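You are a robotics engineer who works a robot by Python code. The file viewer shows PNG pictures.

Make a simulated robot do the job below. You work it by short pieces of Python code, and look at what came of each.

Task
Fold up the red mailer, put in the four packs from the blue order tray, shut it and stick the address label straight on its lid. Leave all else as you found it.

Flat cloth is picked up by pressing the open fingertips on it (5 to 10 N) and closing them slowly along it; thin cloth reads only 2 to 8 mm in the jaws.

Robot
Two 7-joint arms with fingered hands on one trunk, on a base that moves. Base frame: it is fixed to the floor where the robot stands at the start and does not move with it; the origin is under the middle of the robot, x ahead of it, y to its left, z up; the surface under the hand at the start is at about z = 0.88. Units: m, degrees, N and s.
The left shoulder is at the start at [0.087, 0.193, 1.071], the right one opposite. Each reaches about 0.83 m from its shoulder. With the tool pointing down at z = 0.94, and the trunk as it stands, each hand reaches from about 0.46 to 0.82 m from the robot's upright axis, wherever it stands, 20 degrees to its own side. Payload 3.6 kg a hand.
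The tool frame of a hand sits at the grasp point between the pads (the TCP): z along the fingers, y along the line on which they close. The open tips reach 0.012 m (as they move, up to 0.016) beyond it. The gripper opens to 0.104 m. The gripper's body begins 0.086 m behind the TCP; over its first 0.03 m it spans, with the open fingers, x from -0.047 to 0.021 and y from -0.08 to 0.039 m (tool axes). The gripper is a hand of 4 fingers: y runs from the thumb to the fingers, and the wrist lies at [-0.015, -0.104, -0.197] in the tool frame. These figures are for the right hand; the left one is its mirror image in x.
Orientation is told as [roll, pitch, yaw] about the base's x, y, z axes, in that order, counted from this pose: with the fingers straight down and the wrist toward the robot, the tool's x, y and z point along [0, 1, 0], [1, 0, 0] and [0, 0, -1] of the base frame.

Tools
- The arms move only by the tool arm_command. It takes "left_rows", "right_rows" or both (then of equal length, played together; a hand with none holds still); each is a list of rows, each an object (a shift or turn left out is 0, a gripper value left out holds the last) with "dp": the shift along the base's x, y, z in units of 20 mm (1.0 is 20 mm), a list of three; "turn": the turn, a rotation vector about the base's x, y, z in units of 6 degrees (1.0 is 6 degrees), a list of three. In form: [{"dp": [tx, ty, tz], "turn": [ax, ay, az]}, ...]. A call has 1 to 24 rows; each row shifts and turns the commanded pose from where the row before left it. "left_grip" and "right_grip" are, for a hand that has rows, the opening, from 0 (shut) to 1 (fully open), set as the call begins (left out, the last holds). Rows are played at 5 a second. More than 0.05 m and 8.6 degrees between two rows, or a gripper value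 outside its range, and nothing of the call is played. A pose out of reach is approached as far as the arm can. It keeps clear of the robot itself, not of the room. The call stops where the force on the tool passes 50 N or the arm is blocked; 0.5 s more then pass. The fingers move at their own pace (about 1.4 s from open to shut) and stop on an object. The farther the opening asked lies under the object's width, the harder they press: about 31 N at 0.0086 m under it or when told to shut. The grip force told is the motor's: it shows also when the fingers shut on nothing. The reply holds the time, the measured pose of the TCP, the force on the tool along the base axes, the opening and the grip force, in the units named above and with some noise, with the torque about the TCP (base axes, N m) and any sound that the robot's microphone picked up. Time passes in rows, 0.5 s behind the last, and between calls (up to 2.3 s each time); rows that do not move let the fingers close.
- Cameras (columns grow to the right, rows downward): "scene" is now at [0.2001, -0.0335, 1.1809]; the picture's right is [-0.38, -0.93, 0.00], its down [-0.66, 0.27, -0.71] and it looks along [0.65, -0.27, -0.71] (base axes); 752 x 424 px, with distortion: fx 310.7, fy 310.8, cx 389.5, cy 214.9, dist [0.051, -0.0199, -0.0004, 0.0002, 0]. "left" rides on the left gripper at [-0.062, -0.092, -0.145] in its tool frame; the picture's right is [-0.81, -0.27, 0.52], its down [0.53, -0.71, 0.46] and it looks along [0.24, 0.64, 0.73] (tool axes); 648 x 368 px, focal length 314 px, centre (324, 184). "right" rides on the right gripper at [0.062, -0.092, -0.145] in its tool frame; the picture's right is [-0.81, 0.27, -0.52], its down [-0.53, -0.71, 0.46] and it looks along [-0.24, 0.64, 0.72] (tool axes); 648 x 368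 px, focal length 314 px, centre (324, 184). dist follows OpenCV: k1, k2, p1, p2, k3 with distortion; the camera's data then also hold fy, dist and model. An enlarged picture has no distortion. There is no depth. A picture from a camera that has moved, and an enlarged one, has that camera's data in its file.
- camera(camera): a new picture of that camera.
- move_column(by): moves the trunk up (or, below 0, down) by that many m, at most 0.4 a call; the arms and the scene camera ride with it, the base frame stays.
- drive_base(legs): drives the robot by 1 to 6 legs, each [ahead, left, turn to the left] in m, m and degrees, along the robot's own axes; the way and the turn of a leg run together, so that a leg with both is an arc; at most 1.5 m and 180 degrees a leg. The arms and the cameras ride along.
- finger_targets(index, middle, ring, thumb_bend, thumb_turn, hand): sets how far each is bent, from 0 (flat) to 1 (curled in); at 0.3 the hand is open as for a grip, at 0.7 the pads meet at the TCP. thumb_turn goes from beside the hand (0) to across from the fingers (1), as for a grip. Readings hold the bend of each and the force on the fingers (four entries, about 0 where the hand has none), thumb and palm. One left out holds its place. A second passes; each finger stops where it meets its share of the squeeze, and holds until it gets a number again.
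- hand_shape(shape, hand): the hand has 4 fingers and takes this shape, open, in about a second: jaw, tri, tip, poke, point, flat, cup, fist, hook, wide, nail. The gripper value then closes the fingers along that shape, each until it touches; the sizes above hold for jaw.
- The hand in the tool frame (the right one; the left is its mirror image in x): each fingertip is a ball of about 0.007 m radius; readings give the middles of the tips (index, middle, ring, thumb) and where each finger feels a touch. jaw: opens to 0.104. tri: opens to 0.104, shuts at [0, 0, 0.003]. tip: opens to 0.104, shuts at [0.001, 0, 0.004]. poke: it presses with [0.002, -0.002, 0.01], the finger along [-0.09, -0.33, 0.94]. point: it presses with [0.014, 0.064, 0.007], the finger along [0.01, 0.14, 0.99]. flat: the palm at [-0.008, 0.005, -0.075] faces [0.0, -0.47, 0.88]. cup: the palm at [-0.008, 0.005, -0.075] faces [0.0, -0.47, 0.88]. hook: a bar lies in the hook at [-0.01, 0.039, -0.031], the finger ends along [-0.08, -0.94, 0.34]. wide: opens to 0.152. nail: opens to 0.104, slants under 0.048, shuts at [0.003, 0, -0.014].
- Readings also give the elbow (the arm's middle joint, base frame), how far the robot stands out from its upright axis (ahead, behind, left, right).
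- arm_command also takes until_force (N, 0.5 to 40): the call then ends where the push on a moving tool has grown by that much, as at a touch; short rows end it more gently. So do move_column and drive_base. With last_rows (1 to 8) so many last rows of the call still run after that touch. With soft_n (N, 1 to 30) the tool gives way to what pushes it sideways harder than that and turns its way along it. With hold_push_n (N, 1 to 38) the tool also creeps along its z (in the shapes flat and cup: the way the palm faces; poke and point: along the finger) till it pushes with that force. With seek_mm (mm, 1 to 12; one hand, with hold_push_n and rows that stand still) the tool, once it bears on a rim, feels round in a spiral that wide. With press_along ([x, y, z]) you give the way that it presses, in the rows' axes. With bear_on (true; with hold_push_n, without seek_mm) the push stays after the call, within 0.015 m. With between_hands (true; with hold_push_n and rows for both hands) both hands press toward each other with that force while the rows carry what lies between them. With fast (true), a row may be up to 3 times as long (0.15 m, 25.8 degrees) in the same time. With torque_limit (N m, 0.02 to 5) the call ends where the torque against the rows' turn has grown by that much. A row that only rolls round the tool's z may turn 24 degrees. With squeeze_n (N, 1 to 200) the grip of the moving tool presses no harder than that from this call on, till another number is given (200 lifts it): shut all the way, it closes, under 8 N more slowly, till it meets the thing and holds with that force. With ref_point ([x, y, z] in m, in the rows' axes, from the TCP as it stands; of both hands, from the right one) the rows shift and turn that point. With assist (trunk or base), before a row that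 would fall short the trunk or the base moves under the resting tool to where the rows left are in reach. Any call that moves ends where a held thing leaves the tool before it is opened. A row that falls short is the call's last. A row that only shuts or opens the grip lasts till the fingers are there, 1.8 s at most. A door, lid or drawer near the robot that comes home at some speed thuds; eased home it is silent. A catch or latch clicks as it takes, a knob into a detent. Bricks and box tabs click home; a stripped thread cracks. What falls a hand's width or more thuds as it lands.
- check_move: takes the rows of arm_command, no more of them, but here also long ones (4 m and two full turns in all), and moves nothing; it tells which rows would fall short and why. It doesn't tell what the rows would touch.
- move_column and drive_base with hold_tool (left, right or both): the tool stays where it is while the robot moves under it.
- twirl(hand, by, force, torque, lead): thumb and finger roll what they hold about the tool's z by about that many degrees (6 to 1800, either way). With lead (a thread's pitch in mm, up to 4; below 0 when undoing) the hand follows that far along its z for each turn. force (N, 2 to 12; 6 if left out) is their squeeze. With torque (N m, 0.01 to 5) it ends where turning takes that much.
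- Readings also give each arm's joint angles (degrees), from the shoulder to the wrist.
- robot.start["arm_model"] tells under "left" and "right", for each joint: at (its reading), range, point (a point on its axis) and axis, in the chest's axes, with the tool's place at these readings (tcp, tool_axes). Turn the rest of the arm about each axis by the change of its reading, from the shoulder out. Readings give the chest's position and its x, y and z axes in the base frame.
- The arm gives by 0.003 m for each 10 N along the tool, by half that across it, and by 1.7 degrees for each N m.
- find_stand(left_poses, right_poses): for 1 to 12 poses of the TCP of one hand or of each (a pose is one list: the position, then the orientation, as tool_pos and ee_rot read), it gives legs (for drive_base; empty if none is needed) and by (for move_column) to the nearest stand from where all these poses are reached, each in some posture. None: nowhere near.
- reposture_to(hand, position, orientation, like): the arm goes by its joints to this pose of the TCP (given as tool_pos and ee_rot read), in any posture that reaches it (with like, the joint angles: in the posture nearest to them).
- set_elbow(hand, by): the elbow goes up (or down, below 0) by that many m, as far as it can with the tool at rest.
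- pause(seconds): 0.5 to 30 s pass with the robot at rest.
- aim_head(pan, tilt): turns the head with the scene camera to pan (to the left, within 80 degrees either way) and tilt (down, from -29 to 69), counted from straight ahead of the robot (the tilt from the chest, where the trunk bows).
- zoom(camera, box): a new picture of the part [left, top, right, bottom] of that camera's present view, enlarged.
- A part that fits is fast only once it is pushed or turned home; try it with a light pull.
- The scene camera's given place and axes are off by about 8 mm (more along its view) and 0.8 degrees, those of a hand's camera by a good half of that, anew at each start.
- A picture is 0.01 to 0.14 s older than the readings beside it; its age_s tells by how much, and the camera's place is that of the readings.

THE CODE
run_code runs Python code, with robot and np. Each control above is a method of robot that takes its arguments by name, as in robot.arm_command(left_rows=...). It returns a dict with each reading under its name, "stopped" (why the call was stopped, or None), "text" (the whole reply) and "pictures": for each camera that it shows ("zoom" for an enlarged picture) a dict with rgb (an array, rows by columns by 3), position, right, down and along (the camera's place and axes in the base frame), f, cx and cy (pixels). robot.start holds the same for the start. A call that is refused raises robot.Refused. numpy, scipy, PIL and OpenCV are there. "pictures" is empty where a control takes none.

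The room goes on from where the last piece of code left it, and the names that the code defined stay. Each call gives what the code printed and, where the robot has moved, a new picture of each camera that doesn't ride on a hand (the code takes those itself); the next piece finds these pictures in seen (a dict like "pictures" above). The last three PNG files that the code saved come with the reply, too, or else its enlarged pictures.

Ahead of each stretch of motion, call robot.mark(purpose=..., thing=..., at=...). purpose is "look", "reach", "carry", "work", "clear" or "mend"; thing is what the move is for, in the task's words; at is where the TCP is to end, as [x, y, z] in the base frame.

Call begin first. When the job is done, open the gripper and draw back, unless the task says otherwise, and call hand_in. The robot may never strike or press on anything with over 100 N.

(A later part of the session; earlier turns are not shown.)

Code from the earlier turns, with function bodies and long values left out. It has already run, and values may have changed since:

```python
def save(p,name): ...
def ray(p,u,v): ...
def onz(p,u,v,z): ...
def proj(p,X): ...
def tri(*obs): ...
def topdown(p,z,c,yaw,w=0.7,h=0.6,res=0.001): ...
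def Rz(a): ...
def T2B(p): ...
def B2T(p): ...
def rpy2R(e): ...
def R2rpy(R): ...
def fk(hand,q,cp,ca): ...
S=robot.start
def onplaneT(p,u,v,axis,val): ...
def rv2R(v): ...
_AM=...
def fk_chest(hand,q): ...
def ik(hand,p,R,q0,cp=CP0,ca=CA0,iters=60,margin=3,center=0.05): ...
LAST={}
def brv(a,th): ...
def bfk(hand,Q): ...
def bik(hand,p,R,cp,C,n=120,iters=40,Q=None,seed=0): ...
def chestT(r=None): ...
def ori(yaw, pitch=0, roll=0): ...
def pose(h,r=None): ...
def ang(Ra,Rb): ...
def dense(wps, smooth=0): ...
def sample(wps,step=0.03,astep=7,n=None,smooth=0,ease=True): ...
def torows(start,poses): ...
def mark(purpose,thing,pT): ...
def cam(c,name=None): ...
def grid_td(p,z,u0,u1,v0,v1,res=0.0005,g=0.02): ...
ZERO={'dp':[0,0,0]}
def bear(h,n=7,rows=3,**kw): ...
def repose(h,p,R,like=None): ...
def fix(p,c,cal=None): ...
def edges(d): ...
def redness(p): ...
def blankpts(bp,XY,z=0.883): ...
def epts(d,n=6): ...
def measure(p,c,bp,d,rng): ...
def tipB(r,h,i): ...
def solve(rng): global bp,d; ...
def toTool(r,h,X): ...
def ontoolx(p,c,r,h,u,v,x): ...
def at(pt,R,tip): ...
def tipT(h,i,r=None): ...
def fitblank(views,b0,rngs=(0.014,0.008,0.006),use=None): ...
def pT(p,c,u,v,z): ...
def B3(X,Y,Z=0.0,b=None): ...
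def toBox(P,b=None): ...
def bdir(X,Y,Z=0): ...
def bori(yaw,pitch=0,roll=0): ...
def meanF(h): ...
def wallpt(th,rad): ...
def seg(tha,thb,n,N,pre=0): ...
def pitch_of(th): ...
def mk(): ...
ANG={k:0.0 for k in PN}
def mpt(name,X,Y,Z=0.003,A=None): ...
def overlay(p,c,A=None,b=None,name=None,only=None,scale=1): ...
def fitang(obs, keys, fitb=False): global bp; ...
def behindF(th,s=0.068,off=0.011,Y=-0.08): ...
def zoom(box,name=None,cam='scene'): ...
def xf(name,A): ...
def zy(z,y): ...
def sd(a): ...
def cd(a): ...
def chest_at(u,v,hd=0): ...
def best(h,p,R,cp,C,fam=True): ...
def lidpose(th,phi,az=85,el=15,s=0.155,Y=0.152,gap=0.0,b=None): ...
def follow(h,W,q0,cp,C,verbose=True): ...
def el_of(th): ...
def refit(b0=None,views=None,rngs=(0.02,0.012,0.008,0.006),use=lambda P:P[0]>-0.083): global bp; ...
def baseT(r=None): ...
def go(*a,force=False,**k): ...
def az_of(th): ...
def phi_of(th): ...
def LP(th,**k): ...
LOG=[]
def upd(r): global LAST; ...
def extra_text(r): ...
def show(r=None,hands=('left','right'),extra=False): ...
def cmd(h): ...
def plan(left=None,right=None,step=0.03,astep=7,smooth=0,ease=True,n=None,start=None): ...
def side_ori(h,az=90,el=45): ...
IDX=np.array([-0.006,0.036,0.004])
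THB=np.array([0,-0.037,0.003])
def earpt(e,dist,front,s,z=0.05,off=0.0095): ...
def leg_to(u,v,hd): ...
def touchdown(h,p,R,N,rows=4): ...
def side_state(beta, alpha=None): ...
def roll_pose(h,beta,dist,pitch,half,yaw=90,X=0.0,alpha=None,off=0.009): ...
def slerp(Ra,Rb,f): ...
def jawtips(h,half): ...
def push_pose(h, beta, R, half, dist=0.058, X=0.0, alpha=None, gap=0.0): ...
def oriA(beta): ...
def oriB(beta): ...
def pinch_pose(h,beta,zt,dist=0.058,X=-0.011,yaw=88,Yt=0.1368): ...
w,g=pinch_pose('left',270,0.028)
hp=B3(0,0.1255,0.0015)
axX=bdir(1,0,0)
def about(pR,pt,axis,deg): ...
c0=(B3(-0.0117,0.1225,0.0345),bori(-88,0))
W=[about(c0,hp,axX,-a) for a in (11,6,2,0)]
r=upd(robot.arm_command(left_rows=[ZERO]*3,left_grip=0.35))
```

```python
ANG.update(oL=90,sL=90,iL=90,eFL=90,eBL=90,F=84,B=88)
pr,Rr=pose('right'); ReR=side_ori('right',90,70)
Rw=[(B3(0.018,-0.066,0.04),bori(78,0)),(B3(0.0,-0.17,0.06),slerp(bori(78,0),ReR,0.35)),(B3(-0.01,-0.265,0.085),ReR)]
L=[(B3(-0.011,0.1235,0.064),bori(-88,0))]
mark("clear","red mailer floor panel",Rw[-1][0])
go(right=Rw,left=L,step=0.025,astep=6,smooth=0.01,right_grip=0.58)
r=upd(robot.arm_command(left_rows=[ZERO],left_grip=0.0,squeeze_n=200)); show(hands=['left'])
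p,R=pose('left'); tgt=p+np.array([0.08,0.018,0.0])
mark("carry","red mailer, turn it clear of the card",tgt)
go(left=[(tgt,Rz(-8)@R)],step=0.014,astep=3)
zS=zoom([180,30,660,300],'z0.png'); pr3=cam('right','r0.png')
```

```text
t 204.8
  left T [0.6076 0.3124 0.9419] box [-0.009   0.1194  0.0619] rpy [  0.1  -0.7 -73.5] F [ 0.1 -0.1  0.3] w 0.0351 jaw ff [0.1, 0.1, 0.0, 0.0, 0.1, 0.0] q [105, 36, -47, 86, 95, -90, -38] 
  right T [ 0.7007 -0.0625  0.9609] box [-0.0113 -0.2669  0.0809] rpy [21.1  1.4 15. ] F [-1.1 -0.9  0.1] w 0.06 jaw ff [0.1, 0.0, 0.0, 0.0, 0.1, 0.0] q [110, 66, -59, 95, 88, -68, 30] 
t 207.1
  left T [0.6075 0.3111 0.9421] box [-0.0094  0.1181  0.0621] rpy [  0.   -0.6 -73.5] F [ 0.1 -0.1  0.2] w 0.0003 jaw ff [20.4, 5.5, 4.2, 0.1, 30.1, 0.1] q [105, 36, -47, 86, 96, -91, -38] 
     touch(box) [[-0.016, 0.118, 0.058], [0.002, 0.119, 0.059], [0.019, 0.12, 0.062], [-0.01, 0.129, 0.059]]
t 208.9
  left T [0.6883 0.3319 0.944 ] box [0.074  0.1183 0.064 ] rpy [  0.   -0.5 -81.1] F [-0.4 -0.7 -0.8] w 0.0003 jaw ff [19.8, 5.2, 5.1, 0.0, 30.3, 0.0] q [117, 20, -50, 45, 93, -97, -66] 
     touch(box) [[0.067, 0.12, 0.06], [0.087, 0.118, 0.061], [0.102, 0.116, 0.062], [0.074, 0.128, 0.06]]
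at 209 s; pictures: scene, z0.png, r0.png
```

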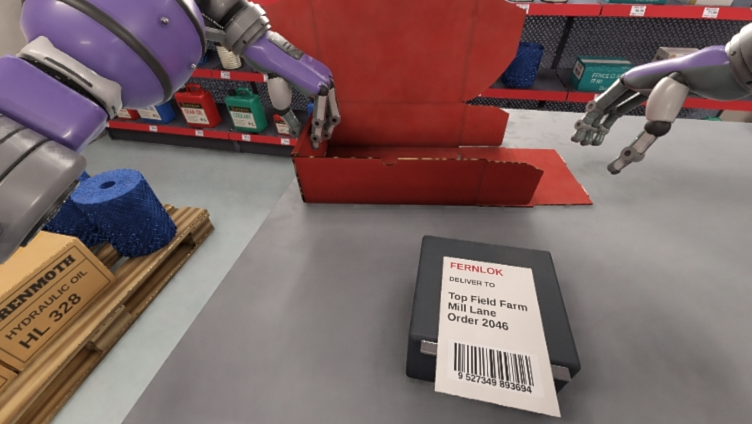

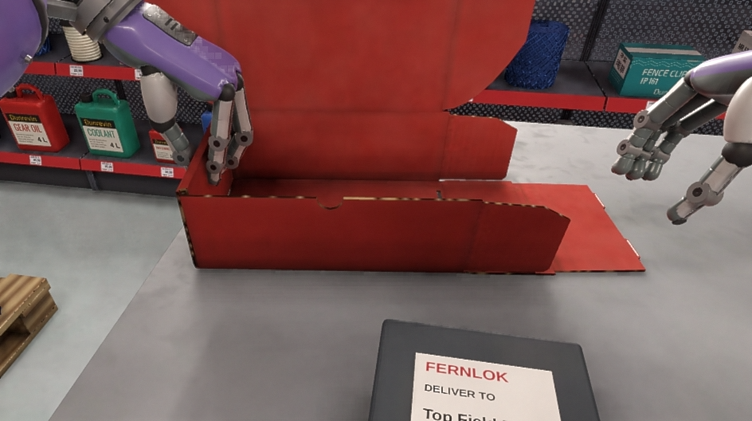

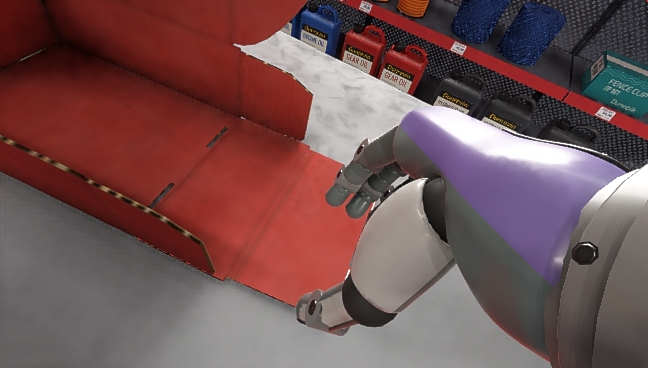

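```python
bp=np.array([0.71,0.21,np.radians(5)])
fitang([(zS,'scene','iR',-.0758,-.2927,.003,645,268),(zS,'scene','iR',.0758,-.2927,.003,587,185),(pr3,'right','iR',-.079,-.2145,.003,225,277),(pr3,'right','floor',.044,-.119,.003,218,137),(pr3,'right','floor',-.044,-.119,.003,161,197),(zS,'scene','floor',-.083,.127,0,196,268)],[],fitb=True)
fitang([(pr3,'right','eBR',.146,-.2,.003,309,95),(pr3,'right','eFR',-.146,-.2,0,203,243),(zS,'scene','eFR',-.146,-.2,0,570,219),(zS,'scene','eBR',.146,-.2,.003,517,127)],['B','F'])
overlay(zS,'scene',name='t0.png',scale=2); overlay(pr3,'right',name='t1.png',scale=2);
```

```text
blank [0.7185 0.2182] 7.78
{} res [-1.   1.8  0.5  0.3  4.3  2.3  0.  -1.5 -3.3 -1.8 -1.8 -1.7]
{'B': np.float64(87.0), 'F': np.float64(88.8)} res [ 3.   1.7 -5.8 -3.6 -2.3 -1.5  1.1  1.2]
at 209 s; pictures: t0.png, t1.png
```

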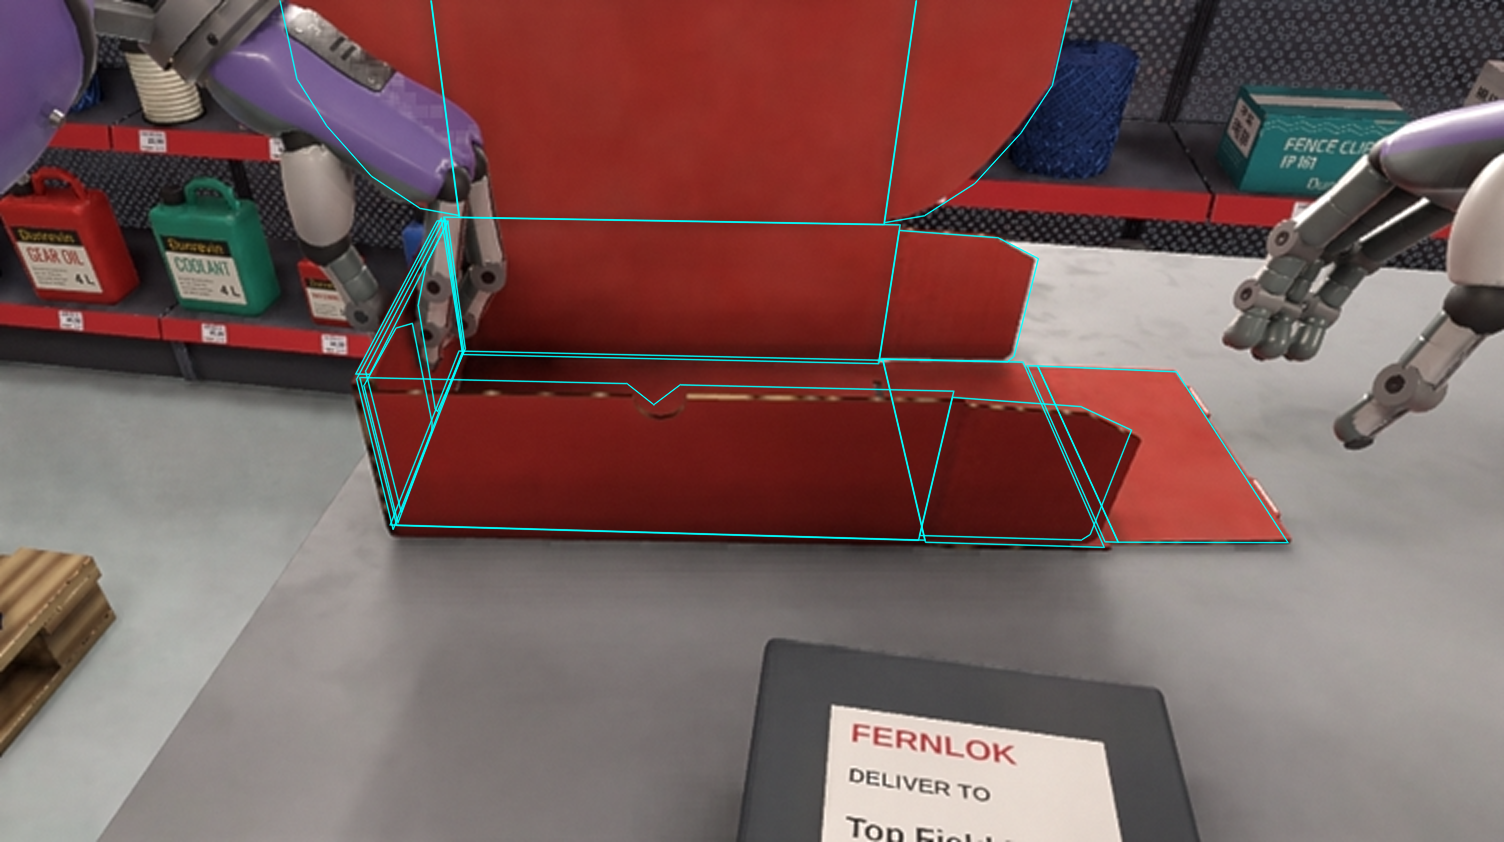

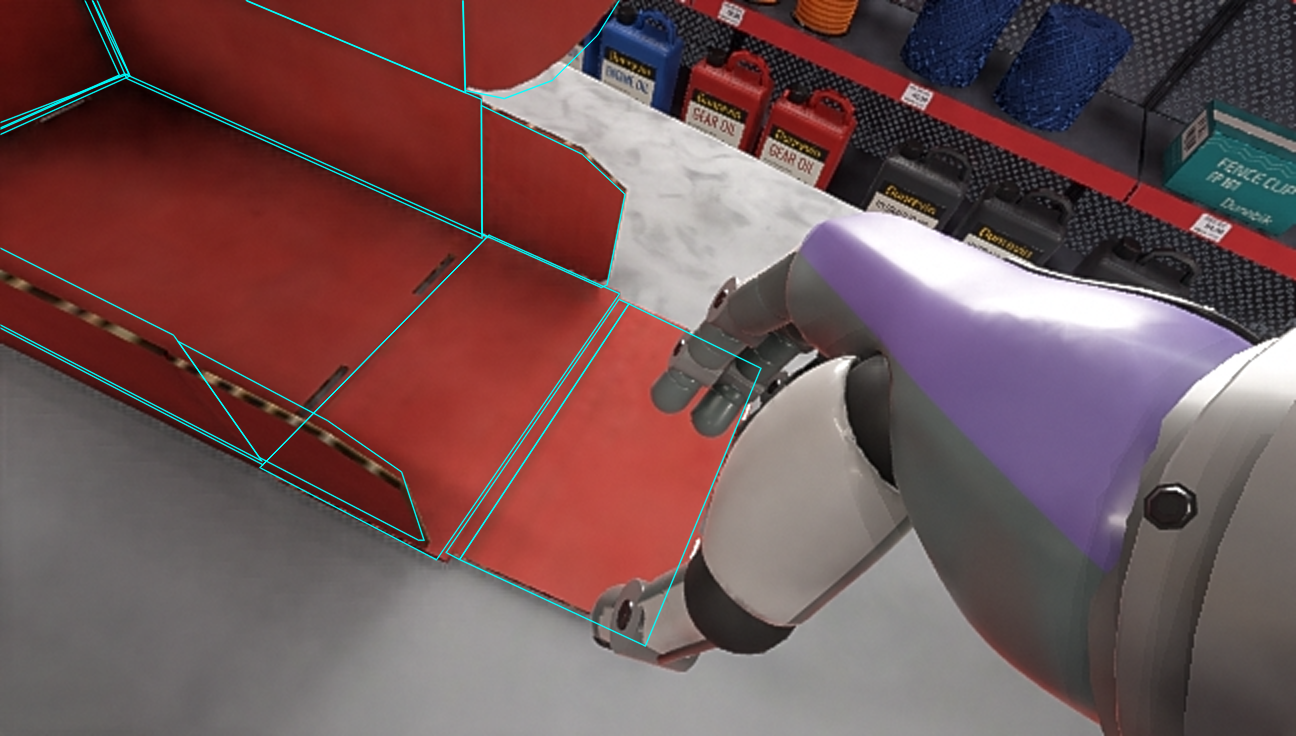

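```python
bt=np.array([0.692,0.217,np.radians(-2)]); p,R=pose('left'); rel=toBox(p); rel[2]=0.0615
tgt=B3(*rel,b=bt); mark("carry","red mailer, turn it clear of the card",tgt)
go(left=[(tgt,Rz(np.degrees(bt[2]-bp[2])-1)@R)],step=0.008,astep=2.5)
mark("work","red mailer left wall, hold the box down",tgt)
bear('left',16,rows=6)
bp=bt.copy(); zS=zoom([180,30,660,300]); pr3=cam('right')
refit(views=[('scene',zS),('right',pr3)],use=lambda P:abs(P[0])<0.083 and P[1]<0)
ANG.update(F=86)
overlay(zS,'scene',name='t0.png',scale=2); overlay(pr3,'right',name='t1.png',scale=2);
```

```text
t 210.4
  left T [0.6807 0.3313 0.9426] box [-0.0222  0.1172  0.0626] rpy [  0.2  -0.6 -91.7] F [ 1.2 -0.7  3.7] w 0.0003 jaw ff [24.6, 3.7, 2.2, 0.1, 29.9, 0.0] q [119, 16, -50, 37, 94, -103, -78] 
     touch(box) [[-0.029, 0.117, 0.057], [-0.011, 0.117, 0.06], [0.005, 0.116, 0.064], [-0.021, 0.127, 0.059]]
t 211.8
  left T [0.6812 0.33   0.9416] box [-0.0219  0.1158  0.0616] rpy [  0.5  -0.5 -91.7] F [ 1.7  0.5 13.1] w 0.0003 jaw ff [27.4, 3.7, 2.2, 0.0, 33.6, 0.1] q [119, 17, -50, 37, 94, -103, -78] BEARS
     touch(box) [[-0.028, 0.116, 0.057], [-0.012, 0.116, 0.058], [0.005, 0.117, 0.063], [-0.02, 0.126, 0.058]]
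     bend [0.69, 0.71, 0.72, 0.65, 1.0] tips [[-0.0066, 0.0042, 0.0048], [0.0115, 0.0028, 0.0026], [0.027, 0.0016, 0.0005], [-0.0017, -0.0137, 0.0035]]
blank [0.6107 0.2056] yaw 6.62 [14, 5] rms 0.31
at 212 s; pictures: scene, t0.png, t1.png
```

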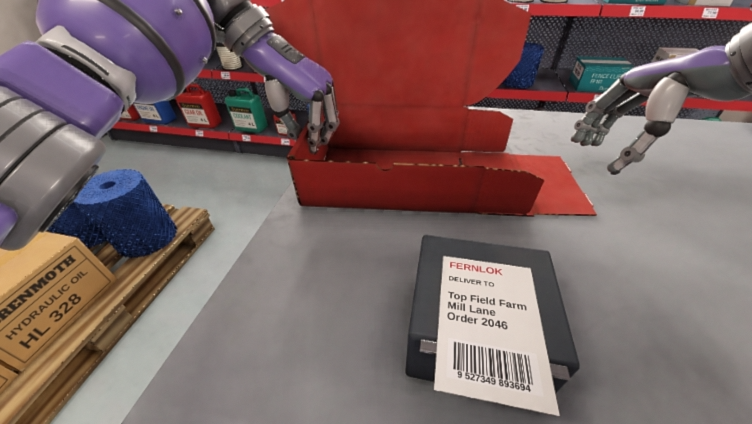

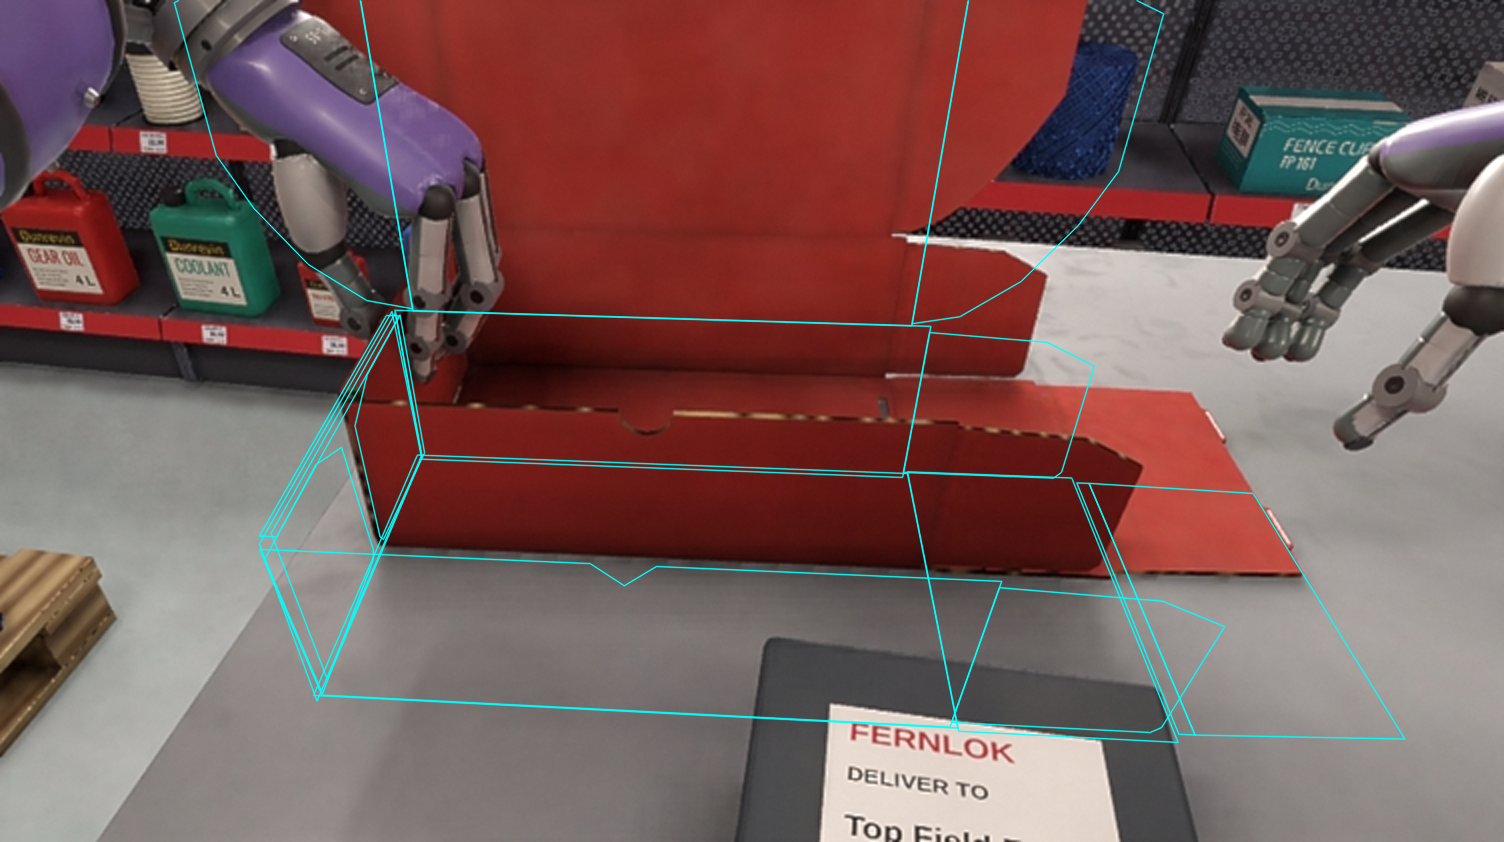

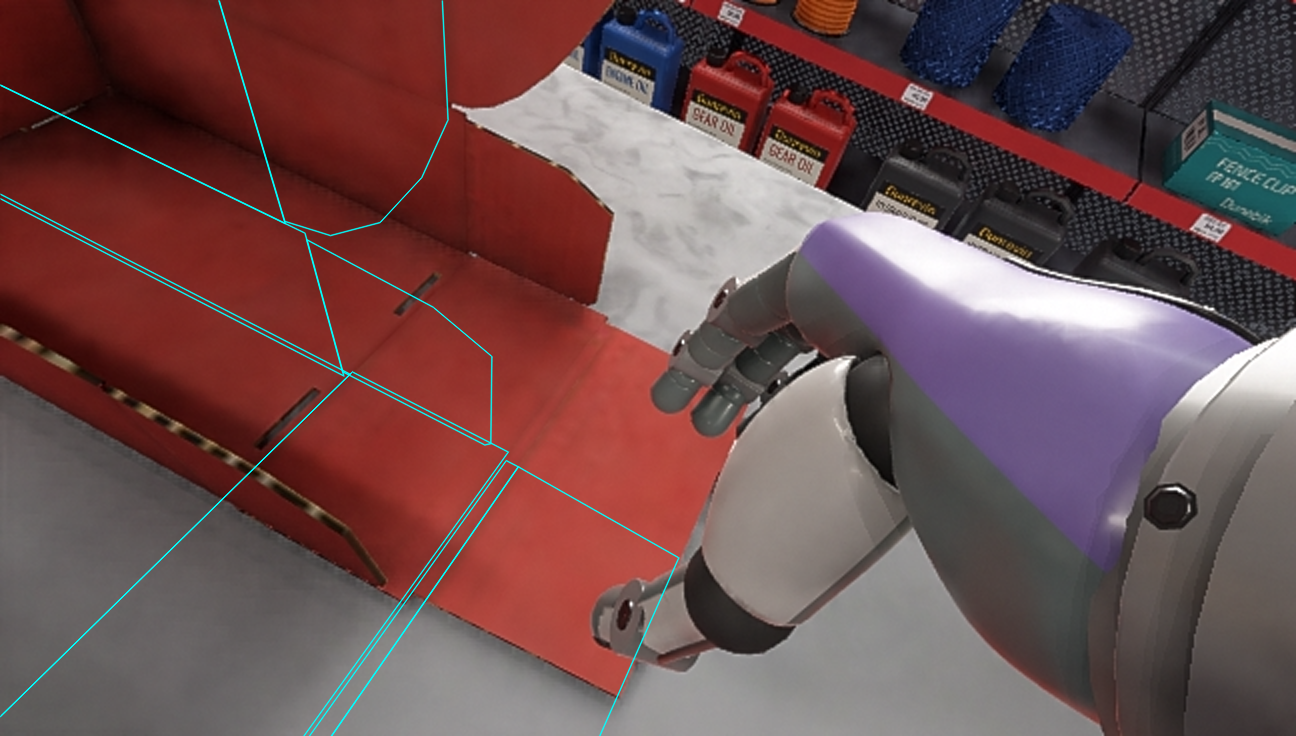

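```python
bp=np.array([0.695,0.215,np.radians(4.5)])
fitang([(zS,'scene','iR',-.0758,-.2927,0.003,651,287),(zS,'scene','iR',.0758,-.2927,0.003,595,196),(zS,'scene','floor',-.083,.127,0.0,190,272),
        (pr3,'right','iR',-.0758,-.2927,0.003,308,346),(pr3,'right','floor',.044,-.119,0.003,208,147),(pr3,'right','floor',-.044,-.119,0.003,143,208)],[],fitb=True)
zS2=zoom([180,30,660,300]); pr4=cam('right'); 
overlay(zS2,'scene',name='/tmp/o1.png'); overlay(pr4,'right',name='/tmp/o2.png',scale=2)
ps=cam('scene','/tmp/s.png')
```

```text
blank [0.705  0.2164] 6.52
{} res [-0.6 -1.2 -0.3 -0.7 -1.   0.5  0.3  1.4  0.8 -1.7 -0.2  0.2]
at 212 s; pictures: o1.png, o2.png, s.png
```

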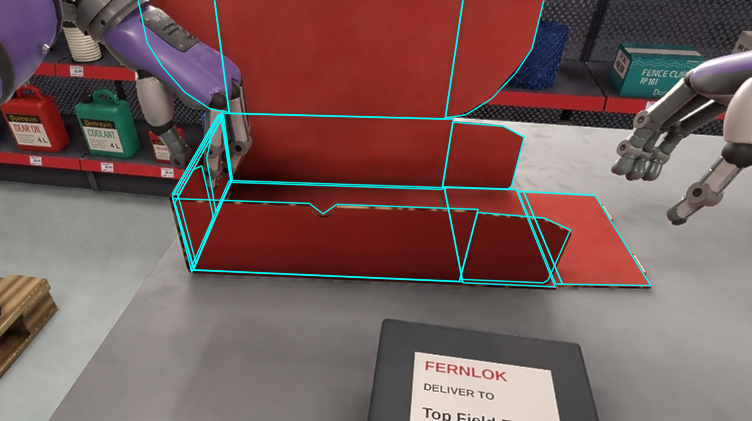

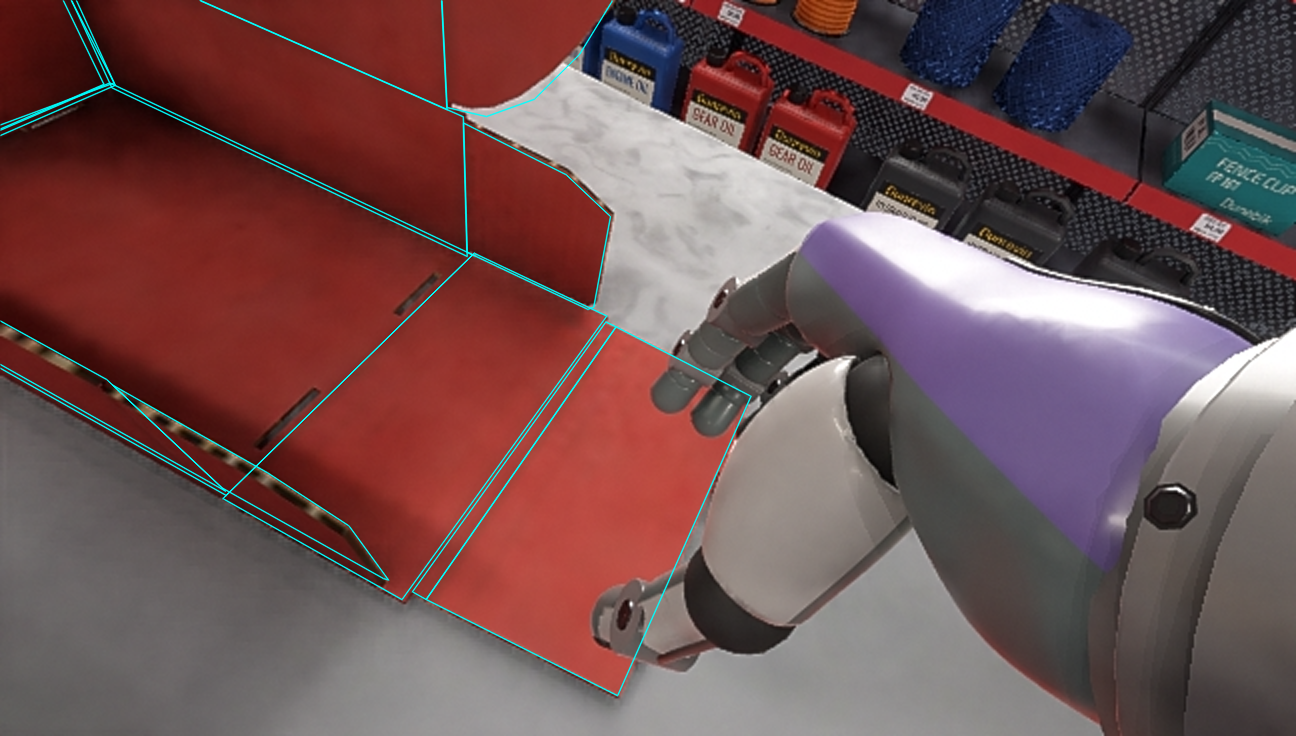

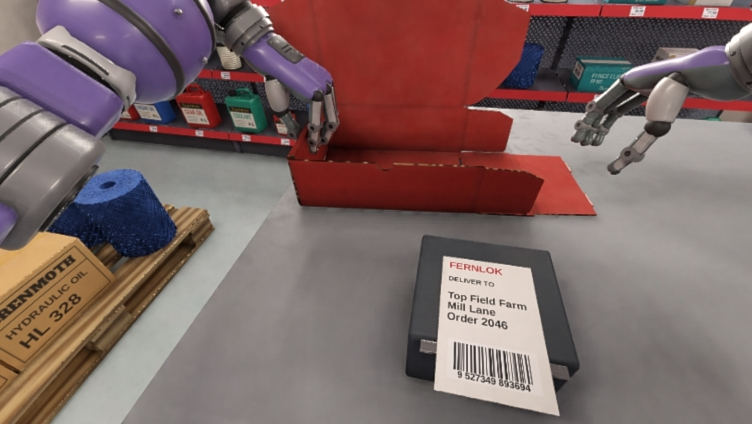

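```python
print(IDX,THB)
show(extra=True)
print(LAST['text'])
```

```text
[-0.006  0.036  0.004] [ 0.    -0.037  0.003]
t 211.8
  left T [0.6812 0.33   0.9416] box [-0.0108  0.1156  0.0616] rpy [  0.5  -0.5 -91.7] F [ 1.7  0.5 13.1] w 0.0003 jaw ff [27.4, 3.7, 2.2, 0.0, 33.6, 0.1] q [119, 17, -50, 37, 94, -103, -78] BEARS
     touch(box) [[-0.017, 0.116, 0.057], [-0.001, 0.116, 0.058], [0.016, 0.117, 0.063], [-0.009, 0.126, 0.058]]
     bend [0.69, 0.71, 0.72, 0.65, 1.0] tips [[-0.0066, 0.0042, 0.0048], [0.0115, 0.0028, 0.0026], [0.027, 0.0016, 0.0005], [-0.0017, -0.0137, 0.0035]]
  right T [ 0.7002 -0.0629  0.9617] box [-0.0365 -0.2769  0.0817] rpy [21.1  1.4 15.1] F [-0.3  0.1 -0. ] w 0.06 jaw ff [0.0, 0.0, 0.0, 0.1, 0.0, 0.0] q [110, 66, -59, 95, 88, -68, 30] 
     bend [0.47, 0.47, 0.46, 0.47, 1.0] tips [[0.006, 0.0374, 0.004], [-0.0108, 0.0368, 0.0038], [-0.0275, 0.0372, 0.0002], [-0.0002, -0.0378, 0.0034]]
time_s: 211.8
left_tool_pos: [0.7554, 0.0482, 0.9416]
left_ee_rot: [0.5, -0.5, -113.9]
left_force: [2.5, -1.1, 16.5]
left_mean force: [1.77, -0.19, 13.13]
left_still pressing with: 16
left_torque: [0.01, 0.05, 0.15]
left_gripper_width: 0.0003
left_grasp_force: 31.0
left_shape: jaw
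left_bend: [0.69, 0.71, 0.72, 0.65, 1.0]
left_finger forces: [27.4, 3.7, 2.2, 0.0, 33.6, 0.1]
left_fingertips: [[-0.0066, 0.0042, 0.0048], [0.0115, 0.0028, 0.0026], [0.027, 0.0016, 0.0005], [-0.0017, -0.0137, 0.0035]]
left_touch: [[-0.0061, 0.0007, 0.0046], [0.0095, -0.0019, 0.0037], [0.0259, -0.0052, -0.0016], [0.0002, -0.0104, 0.0033]]
left_joint angles: [119.0, 16.6, -49.8, 37.3, 93.6, -103.0, -78.1]
left_elbow: [0.546, 0.2412, 1.0629]
right_tool_pos: [0.6245, -0.3228, 0.9617]
right_ee_rot: [21.1, 1.4, -7.1]
right_force: [-0.1, 0.0, -0.7]
right_mean force: [-0.27, 0.2, -0.03]
right_torque: [0.0, 0.03, 0.03]
right_gripper_width: 0.06
right_grasp_force: 0.1
right_shape: jaw
right_bend: [0.47, 0.47, 0.46, 0.47, 1.0]
right_finger forces: [0.0, 0.0, 0.0, 0.1, 0.0, 0.0]
right_fingertips: [[0.006, 0.0374, 0.004], [-0.0108, 0.0368, 0.0038], [-0.0275, 0.0372, 0.0002], [-0.0002, -0.0378, 0.0034]]
right_joint angles: [110.0, 65.5, -58.6, 95.4, 88.4, -68.4, 29.8]
right_elbow: [0.2416, -0.4408, 1.051]
left joints allow a turn about the tool's z of: [10.0, -210.0]
trunk travel left (down, up): [-0.304, 0.232]
robot x, y, heading: [0.1111, 0.0659, -12.3]
stands out: [0.719, 0.284, 0.341, 0.537]
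chest position: [0.1776, 0.0522, 1.085]
chest axes: [[0.8098, -0.1749, -0.5601], [0.2113, 0.9774, 0.0002], [0.5474, -0.1185, 0.8285]]
head pan, tilt: [0.1, 42.1]
at 212 s; pictures: none, as the robot has not moved
```

```python
IDXr=np.array([0.006,0.036,0.004]); THBr=np.array([0,-0.037,0.003])
Wa=[at(B3(0.085,-0.235,0.058),side_ori('right',90,55),IDXr), at(B3(0.0985,-0.205,0.043),side_ori('right',90,47),IDXr), at(earpt(0,.062,False,-1,0.04,off=0.015),side_ori('right',90,45),IDXr)]
Wb=[at(earpt(e,np.interp(e,[0,115],[.062,.047]),False,-1,0.04),side_ori('right',90,np.interp(e,[0,115],[45,75])),IDXr) for e in np.arange(5,116,10)]
cp,C=chestT()
_=follow('right',Wa+Wb[::3]+[Wb[-1]],LAST['right_joint angles'],cp,C)
go(right=Wa,check=True,smooth=1); go(right=Wa+Wb,check=True)
```

```text
[ 0.781 -0.019  0.938] err 0.0mm 0.0 m58 [106  53 -58  78  88 -57  33] el [ 0.43 -0.27  1.03] wr [ 0.69 -0.16  1.09]
[0.791 0.013 0.922] err 0.0mm 0.0 m63 [102  49 -55  74  92 -52  31] el [ 0.44 -0.25  1.  ] wr [ 0.7  -0.14  1.06]
[0.787 0.032 0.919] err 0.0mm 0.0 m65 [100  48 -54  76  91 -50  34] el [ 0.44 -0.25  1.  ] wr [ 0.7  -0.13  1.05]
[0.776 0.031 0.919] err 0.0mm 0.0 m64 [ 99  50 -54  80  89 -50  37] el [ 0.44 -0.26  1.  ] wr [ 0.69 -0.13  1.05]
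[0.746 0.037 0.92 ] err 0.0mm 0.0 m53 [102  53 -58  91  79 -54  47] el [ 0.43 -0.27  1.01] wr [ 0.66 -0.1   1.07]
[0.724 0.056 0.921] err 0.0mm 0.0 m46 [105  52 -61  98  70 -61  56] el [ 0.44 -0.26  1.02] wr [ 0.63 -0.06  1.09]
[0.716 0.082 0.922] err 0.0mm 0.0 m44 [110  47 -65 100  63 -69  61] el [ 0.46 -0.24  1.03] wr [ 0.62 -0.01  1.1 ]
[0.717 0.098 0.922] err 0.0mm 0.0 m41 [113  42 -68  98  59 -74  62] el [ 0.47 -0.21  1.03] wr [0.62 0.02 1.11]
6 rows: every row is in reach
right fingertips at the last pose, as now bent (base frame): [[0.779, -0.27, 0.92], [0.776, -0.282, 0.908], [0.773, -0.296, 0.899], [0.706, -0.254, 0.917]]
11 rows: every row is in reach
right fingertips at the last pose, as now bent (base frame): [[0.74, -0.183, 0.92], [0.735, -0.198, 0.916], [0.732, -0.215, 0.915], [0.666, -0.168, 0.919]]
at 212 s; pictures: scene
```

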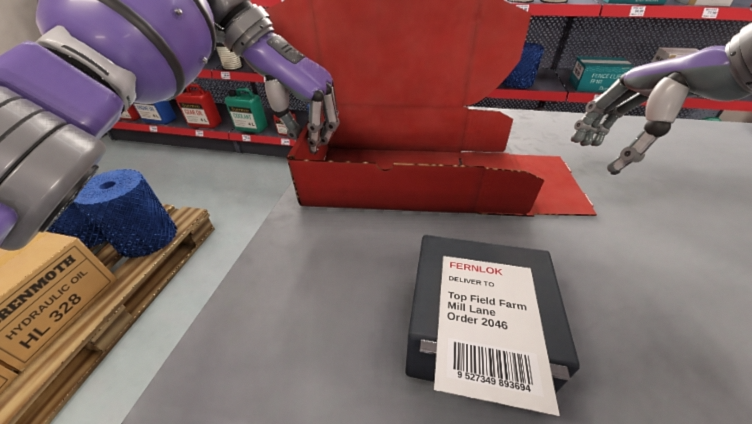

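```python
mark('work','red mailer (hold it down)',pose('left')[0]); bear('left',24,rows=3)
mark('reach','right back corner flap of the red mailer',Wa[-1][0]); go(right=Wa,smooth=1,step=0.028)
mark('work','right back corner flap of the red mailer',Wb[-1][0]); go(right=Wb,step=0.012,ease=False,until_force=12)
show(hands=['left'])
pr=cam('right','/tmp/r.png'); z1=zoom([180,30,660,300]); overlay(z1,'scene',name='/tmp/o1.png')
```

```text
t 212.6
  left T [0.6815 0.33   0.9412] box [-0.0104  0.1155  0.0612] rpy [  0.7  -0.6 -91.9] F [ 1.8  0.5 20.2] w 0.0003 jaw ff [23.5, 6.0, 2.9, 0.0, 33.3, 0.1] q [119, 16, -50, 37, 94, -103, -79] BEARS
     touch(box) [[-0.017, 0.115, 0.056], [0.001, 0.116, 0.059], [0.016, 0.116, 0.063], [-0.01, 0.125, 0.058]]
     bend [0.68, 0.71, 0.72, 0.65, 1.0] tips [[-0.0066, 0.0042, 0.0048], [0.0113, 0.0027, 0.0016], [0.027, 0.0015, -0.0015], [-0.0025, -0.0136, 0.0036]]
t 215.1
  right T [0.7888 0.0316 0.9216] box [ 0.0623 -0.1931  0.0416] rpy [44.7  0.1  6.7] F [0.4 0.2 0.2] w 0.06 jaw ff [0.0, 0.0, 0.1, 0.0, 0.0, 0.0] q [101, 48, -56, 75, 92, -50, 33] 
t 220.3
  right T [0.717  0.1004 0.9174] box [-0.0012 -0.1166  0.0374] rpy [15.3 -0.3  6.1] F [-0.  -1.5  0.6] w 0.0598 jaw ff [1.2, 0.0, 0.1, 0.1, 0.1, 0.1] q [113, 42, -70, 98, 59, -72, 64] 
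     touch(box) [[0.044, -0.107, 0.05], None, None, None]
t 220.3
  left T [0.6801 0.3296 0.9404] box [-0.0119  0.1153  0.0604] rpy [  0.7  -0.5 -92. ] F [ 4.3  2.3 23.5] w 0.0003 jaw ff [23.0, 6.1, 2.8, 0.1, 33.6, 0.0] q [119, 17, -50, 37, 94, -103, -78] BEARS
     touch(box) [[-0.019, 0.116, 0.056], [-0.0, 0.115, 0.058], [0.015, 0.115, 0.061], [-0.012, 0.126, 0.058]]
at 220 s; pictures: scene, r.png, o1.png
```

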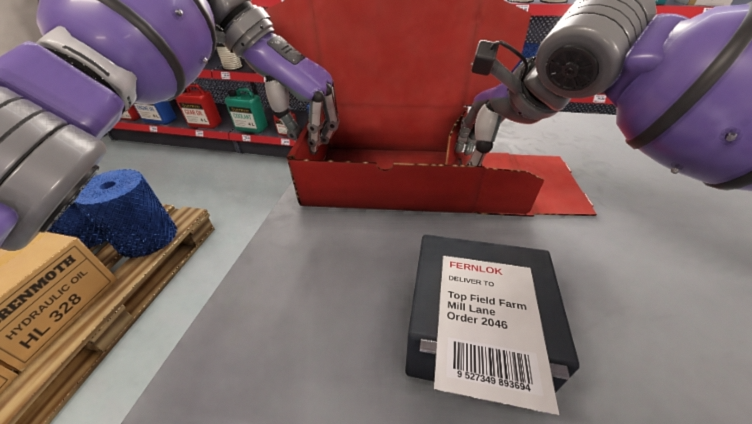

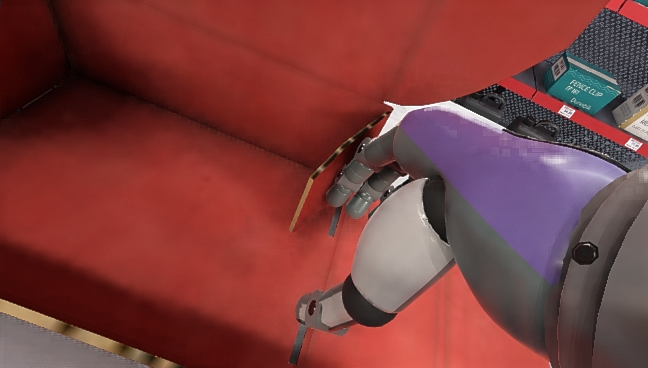

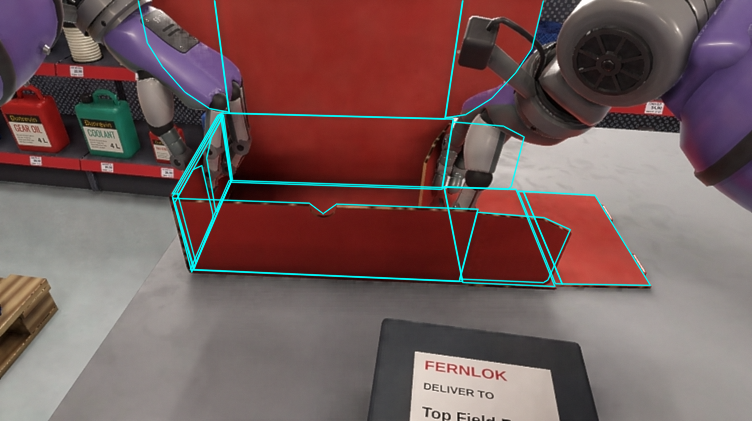

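```python
R75=side_ori('right',90,75)
Wa=[at(B3(-0.042,-0.19,0.032),R75,THBr),at(B3(-0.068,-0.222,0.027),R75,THBr),at(B3(-0.099,-0.218,0.024),R75,THBr),at(earpt(0,.064,True,-1,0.021,off=0.017),R75,THBr)]
Wb=[at(earpt(e,.063,True,-1,0.021),R75,THBr) for e in (0,15,30,45)]+[at(B3(-0.036,-0.155,0.023),R75,THBr),at(B3(-0.036,-0.089,0.024),R75,THBr)]
mark('reach','right front corner flap of the red mailer',Wa[-1][0]); go(right=Wa,smooth=1,step=0.026)
mark('work','right corner flaps of the red mailer',Wb[-1][0]); go(right=Wb,step=0.012,ease=False,until_force=12)
show(hands=['left'])
pr=cam('right','/tmp/r.png'); z1=zoom([180,30,660,300]); overlay(z1,'scene',name='/tmp/o1.png')
```

```text
t 222.2
  right T [0.6659 0.0224 0.9046] box [-0.0609 -0.1883  0.0246] rpy [15.3  0.2  6.5] F [ 0.5 -0.1  0.4] w 0.06 jaw ff [0.0, 0.1, 0.1, 0.0, 0.1, 0.0] q [108, 60, -67, 114, 62, -70, 63] 
t 228.3
  right T [0.7144 0.1264 0.9081] box [-0.0009 -0.0905  0.0281] rpy [14.7  0.   6.5] F [-0.4 -4.1  1. ] w 0.0593 jaw ff [3.0, 0.0, 0.0, 0.0, 1.4, 0.0] q [113, 38, -71, 97, 57, -73, 66] 
     touch(box) [[0.048, -0.083, 0.04], None, None, [-0.046, -0.085, 0.025]]
t 228.3
  left T [0.6802 0.3296 0.94  ] box [-0.0118  0.1153  0.06  ] rpy [  0.6  -0.5 -92.1] F [ 1.7  2.2 22.7] w 0.0003 jaw ff [22.5, 6.4, 2.9, 0.0, 34.0, 0.0] q [119, 16, -50, 37, 93, -103, -79] BEARS
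     touch(box) [[-0.019, 0.115, 0.054], [-0.001, 0.116, 0.058], [0.014, 0.115, 0.061], [-0.011, 0.125, 0.057]]
at 228 s; pictures: scene, r.png, o1.png
```

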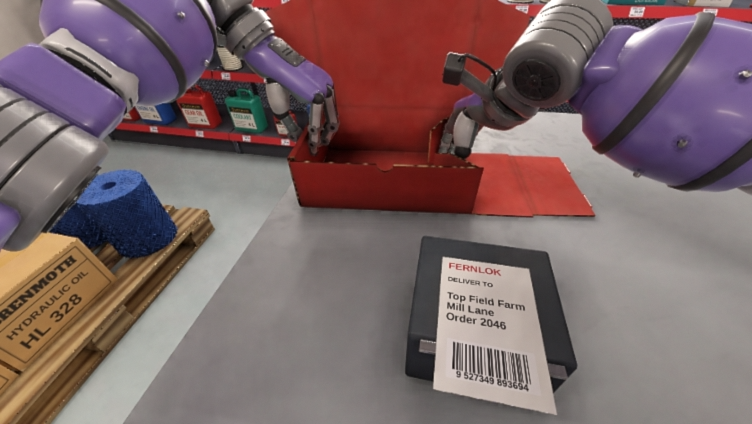

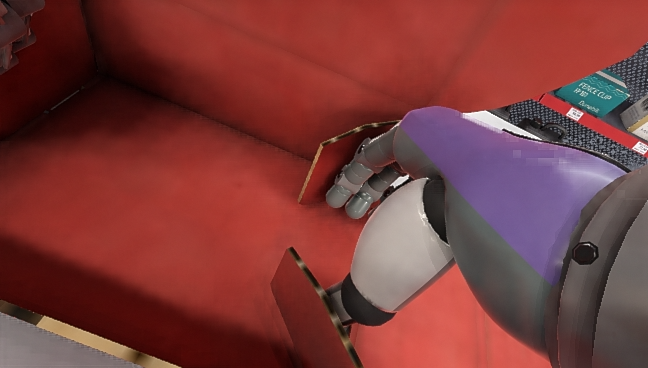

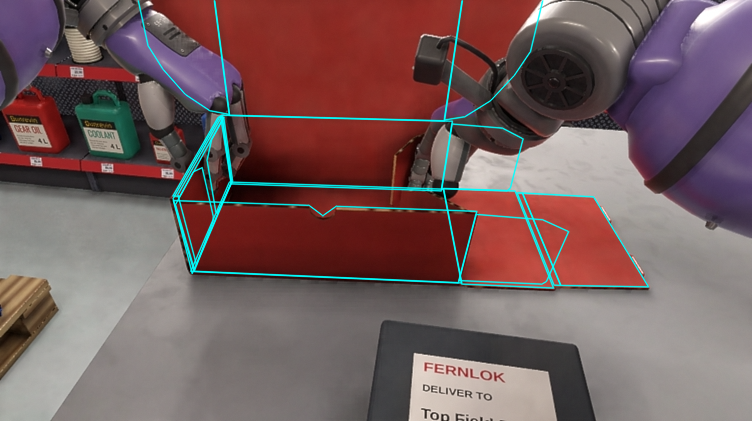

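```python
def segd(P0,P1,Q0,Q1,n=25):
    a=P0+np.linspace(0,1,n)[:,None]*(P1-P0); b=Q0+np.linspace(0,1,n)[:,None]*(Q1-Q0)
    return np.linalg.norm(a[:,None]-b[None],axis=2).min()
CE0,CE1=np.array([0.53,-0.328,0.88]),np.array([0.68,-0.328,1.144])
def follow2(h,W,q0,cp,C):
    q=np.array(q0,float)
    for p,R in W:
        q,ep,er,pts=ik(h,np.array(p),R,q,cp,C.T,iters=25,center=0.02); rg=_AM[h][5]
        print(toBox(p).round(3),'err %.1f %.1f'%(ep*1000,er),'m%2.0f'%np.minimum(q-rg[:,0],rg[:,1]-q).min(),np.round(q).astype(int),'el',pts[3].round(2),'wr',pts[5].round(2),'card %.3f'%segd(pts[3],pts[5],CE0,CE1))
    return q
MIDr=np.array([-0.011,0.052,0.004]); RINGr=np.array([-0.028,0.053,0.0]); IDX87=np.array([0.006,0.052,0.004])
Rs=side_ori('right',86,38)
W1=[at(B3(0.03,-0.19,0.035),R75,IDXr), at(B3(0.01,-0.29,0.04),side_ori('right',88,68),IDXr), at(B3(0.0,-0.322,0.012),side_ori('right',86,58),RINGr)]
W2=[at(B3(0,-0.305,0.0115),side_ori('right',86,45),RINGr),at(B3(0,-0.288,0.0115),Rs,RINGr)]
Rf=bori(88,-40)
def Rroll(beta): return slerp(Rs,Rf,np.clip((beta-25)/(130-25),0,1)) if beta<=130 else bori(88,np.interp(beta,[130,185],[-40,-33]))
W3=[push_pose('right',b_,Rroll(b_),0.052) for b_ in (20,40,60,80,100,120,140,160,185)]
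W4=[pinch_pose('right',b_,z_)[0] for b_,z_ in ((203,.045),(227,.04),(250,.033),(270,.03))]
cp,C=chestT(); q=follow2('right',W1+W2+W3+W4,LAST['right_joint angles'],cp,C)
axX=bdir(1,0); c0=cmd('left'); hp=B3(0,0.127,0)
go(left=[about(c0,hp,axX,-a) for a in (3,6,10)],check=True)
for l in LOG[-14:]: 
    print([x for x in l.split('\n') if x.startswith(('time_s','left_tool_pos','left_ee_rot','left_force','left_gripper_w'))])
```

```text
[-0.006 -0.197  0.037] err 0.0 0.0 m44 [111  53 -68 100  65 -68  54] el [ 0.44 -0.27  1.04] wr [ 0.63 -0.06  1.1 ] card 0.168
[-0.026 -0.297  0.041] err 0.0 0.0 m46 [105  69 -62  98  81 -58  39] el [ 0.37 -0.33  1.04] wr [ 0.62 -0.18  1.1 ] card 0.136
[-0.053 -0.297  0.025] err 0.0 0.0 m41 [ 96  77 -60 103  90 -45  37] el [ 0.33 -0.35  1.04] wr [ 0.59 -0.21  1.06] card 0.119
[-0.053 -0.283  0.029] err 0.0 0.0 m43 [ 90  78 -58 101 106 -36  30] el [ 0.33 -0.35  1.04] wr [ 0.59 -0.23  1.03] card 0.099
[-0.053 -0.268  0.032] err 0.0 0.0 m43 [ 86  78 -56 101 114 -31  26] el [ 0.33 -0.35  1.03] wr [ 0.59 -0.23  1.02] card 0.097
[-0.052 -0.266  0.038] err 0.0 0.0 m43 [ 85  77 -55 101 112 -32  28] el [ 0.33 -0.35  1.03] wr [ 0.59 -0.23  1.02] card 0.100
[-0.053 -0.257  0.078] err 0.0 0.0 m44 [ 84  75 -47  99 120 -38  12] el [ 0.33 -0.35  1.03] wr [ 0.6  -0.23  1.05] card 0.100
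[-0.051 -0.232  0.108] err 0.0 0.0 m40 [ 84  68 -39  95 124 -46  -5] el [ 0.36 -0.33  1.01] wr [ 0.62 -0.22  1.07] card 0.104
[-0.044 -0.193  0.124] err 0.0 0.0 m42 [ 86  57 -33  90 122 -55 -19] el [ 0.4  -0.29  0.98] wr [ 0.65 -0.19  1.08] card 0.118
[-0.033 -0.161  0.124] err 0.0 0.0 m44 [ 89  46 -30  81 120 -66 -36] el [ 0.43 -0.25  0.97] wr [ 0.68 -0.16  1.08] card 0.133
[-0.02  -0.143  0.116] err 0.0 0.0 m36 [ 94  37 -29  68 119 -79 -54] el [ 0.46 -0.2   0.97] wr [ 0.72 -0.14  1.08] card 0.155
[-0.012 -0.127  0.105] err 0.0 0.0 m31 [ 98  32 -30  61 116 -84 -64] el [ 0.47 -0.18  0.98] wr [ 0.74 -0.11  1.07] card 0.175
[-0.013 -0.115  0.09 ] err 0.0 0.0 m32 [ 97  30 -30  63 114 -83 -63] el [ 0.47 -0.17  0.97] wr [ 0.74 -0.1   1.07] card 0.182
[-0.013 -0.108  0.067] err 0.0 0.0 m32 [ 96  30 -32  63 111 -83 -63] el [ 0.47 -0.17  0.97] wr [ 0.74 -0.09  1.06] card 0.185
[-0.011 -0.101  0.062] err 0.0 0.0 m30 [103  29 -40  64 103 -85 -57] el [ 0.48 -0.16  0.99] wr [ 0.73 -0.05  1.09] card 0.196
[-0.011 -0.106  0.048] err 0.0 0.0 m28 [107  28 -47  64  98 -87 -54] el [ 0.49 -0.15  1.01] wr [ 0.73 -0.02  1.11] card 0.204
[-0.011 -0.114  0.037] err 0.0 0.0 m27 [110  28 -52  63  96 -88 -53] el [ 0.49 -0.15  1.02] wr [ 0.73 -0.01  1.11] card 0.207
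[-0.011 -0.123  0.032] err 0.0 0.0 m26 [113  28 -57  63  94 -89 -52] el [ 0.5  -0.14  1.03] wr [0.73 0.   1.12] card 0.212
2 rows: every row is in reach
left fingertips at the last pose, as now bent (base frame): [[0.751, 0.056, 0.925], [0.768, 0.051, 0.928], [0.782, 0.047, 0.931], [0.762, 0.071, 0.923]]
['time_s: 195.0', 'left_tool_pos: [0.6782, 0.062, 0.9154]', 'left_ee_rot: [0.3, -0.8, -96.4]', 'left_force: [-1.2, -5.7, 7.3]', 'left_gripper_width: 0.0258']
['time_s: 196.6', 'left_tool_pos: [0.6817, 0.0695, 0.9144]', 'left_ee_rot: [-0.4, -15.9, -96.2]', 'left_force: [0.5, -5.4, -1.0]', 'left_gripper_width: 0.0146']
['time_s: 198.1', 'left_tool_pos: [0.6789, 0.0653, 0.9159]', 'left_ee_rot: [0.2, 0.2, -96.5]', 'left_force: [-4.0, 8.4, 3.0]', 'left_gripper_width: 0.0109']
['time_s: 201.1', 'left_tool_pos: [0.6784, 0.0663, 0.9156]', 'left_ee_rot: [0.0, 0.4, -96.6]', 'left_force: [0.0, 0.6, 0.8]', 'left_gripper_width: 0.0351']
['time_s: 204.8', 'left_tool_pos: [0.6806, 0.0597, 0.9419]', 'left_ee_rot: [0.1, -0.7, -95.7]', 'left_force: [0.1, -0.1, 0.3]', 'left_gripper_width: 0.0351']
['time_s: 207.1', 'left_tool_pos: [0.68, 0.0585, 0.9421]', 'left_ee_rot: [0.0, -0.6, -95.7]', 'left_force: [0.4, 0.6, -0.9]', 'left_gripper_width: 0.0003']
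['time_s: 208.9', 'left_tool_pos: [0.7627, 0.0472, 0.944]', 'left_ee_rot: [0.0, -0.5, -103.3]', 'left_force: [-0.6, -0.5, -0.8]', 'left_gripper_width: 0.0003']
['time_s: 210.4', 'left_tool_pos: [0.7554, 0.0496, 0.9426]', 'left_ee_rot: [0.2, -0.6, -113.9]', 'left_force: [0.9, -1.1, 3.7]', 'left_gripper_width: 0.0003']
['time_s: 211.8', 'left_tool_pos: [0.7554, 0.0482, 0.9416]', 'left_ee_rot: [0.5, -0.5, -113.9]', 'left_force: [2.5, -1.1, 16.5]', 'left_gripper_width: 0.0003']
['time_s: 212.6', 'left_tool_pos: [0.7557, 0.048, 0.9412]', 'left_ee_rot: [0.7, -0.6, -114.1]', 'left_force: [2.6, 0.0, 23.1]', 'left_gripper_width: 0.0003']
['time_s: 215.1', 'left_tool_pos: [0.7544, 0.0482, 0.9405]', 'left_ee_rot: [0.6, -0.6, -114.2]', 'left_force: [4.2, 0.9, 23.4]', 'left_gripper_width: 0.0003']
['time_s: 220.3', 'left_tool_pos: [0.7542, 0.0482, 0.9404]', 'left_ee_rot: [0.7, -0.5, -114.2]', 'left_force: [4.8, 0.5, 23.5]', 'left_gripper_width: 0.0003']
['time_s: 222.2', 'left_tool_pos: [0.7543, 0.0482, 0.9402]', 'left_ee_rot: [0.6, -0.5, -114.2]', 'left_force: [2.7, 1.3, 23.1]', 'left_gripper_width: 0.0003']
['time_s: 228.3', 'left_tool_pos: [0.7543, 0.0482, 0.94]', 'left_ee_rot: [0.6, -0.5, -114.3]', 'left_force: [2.4, 1.4, 22.7]', 'left_gripper_width: 0.0003']
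at 228 s; pictures: scene
```

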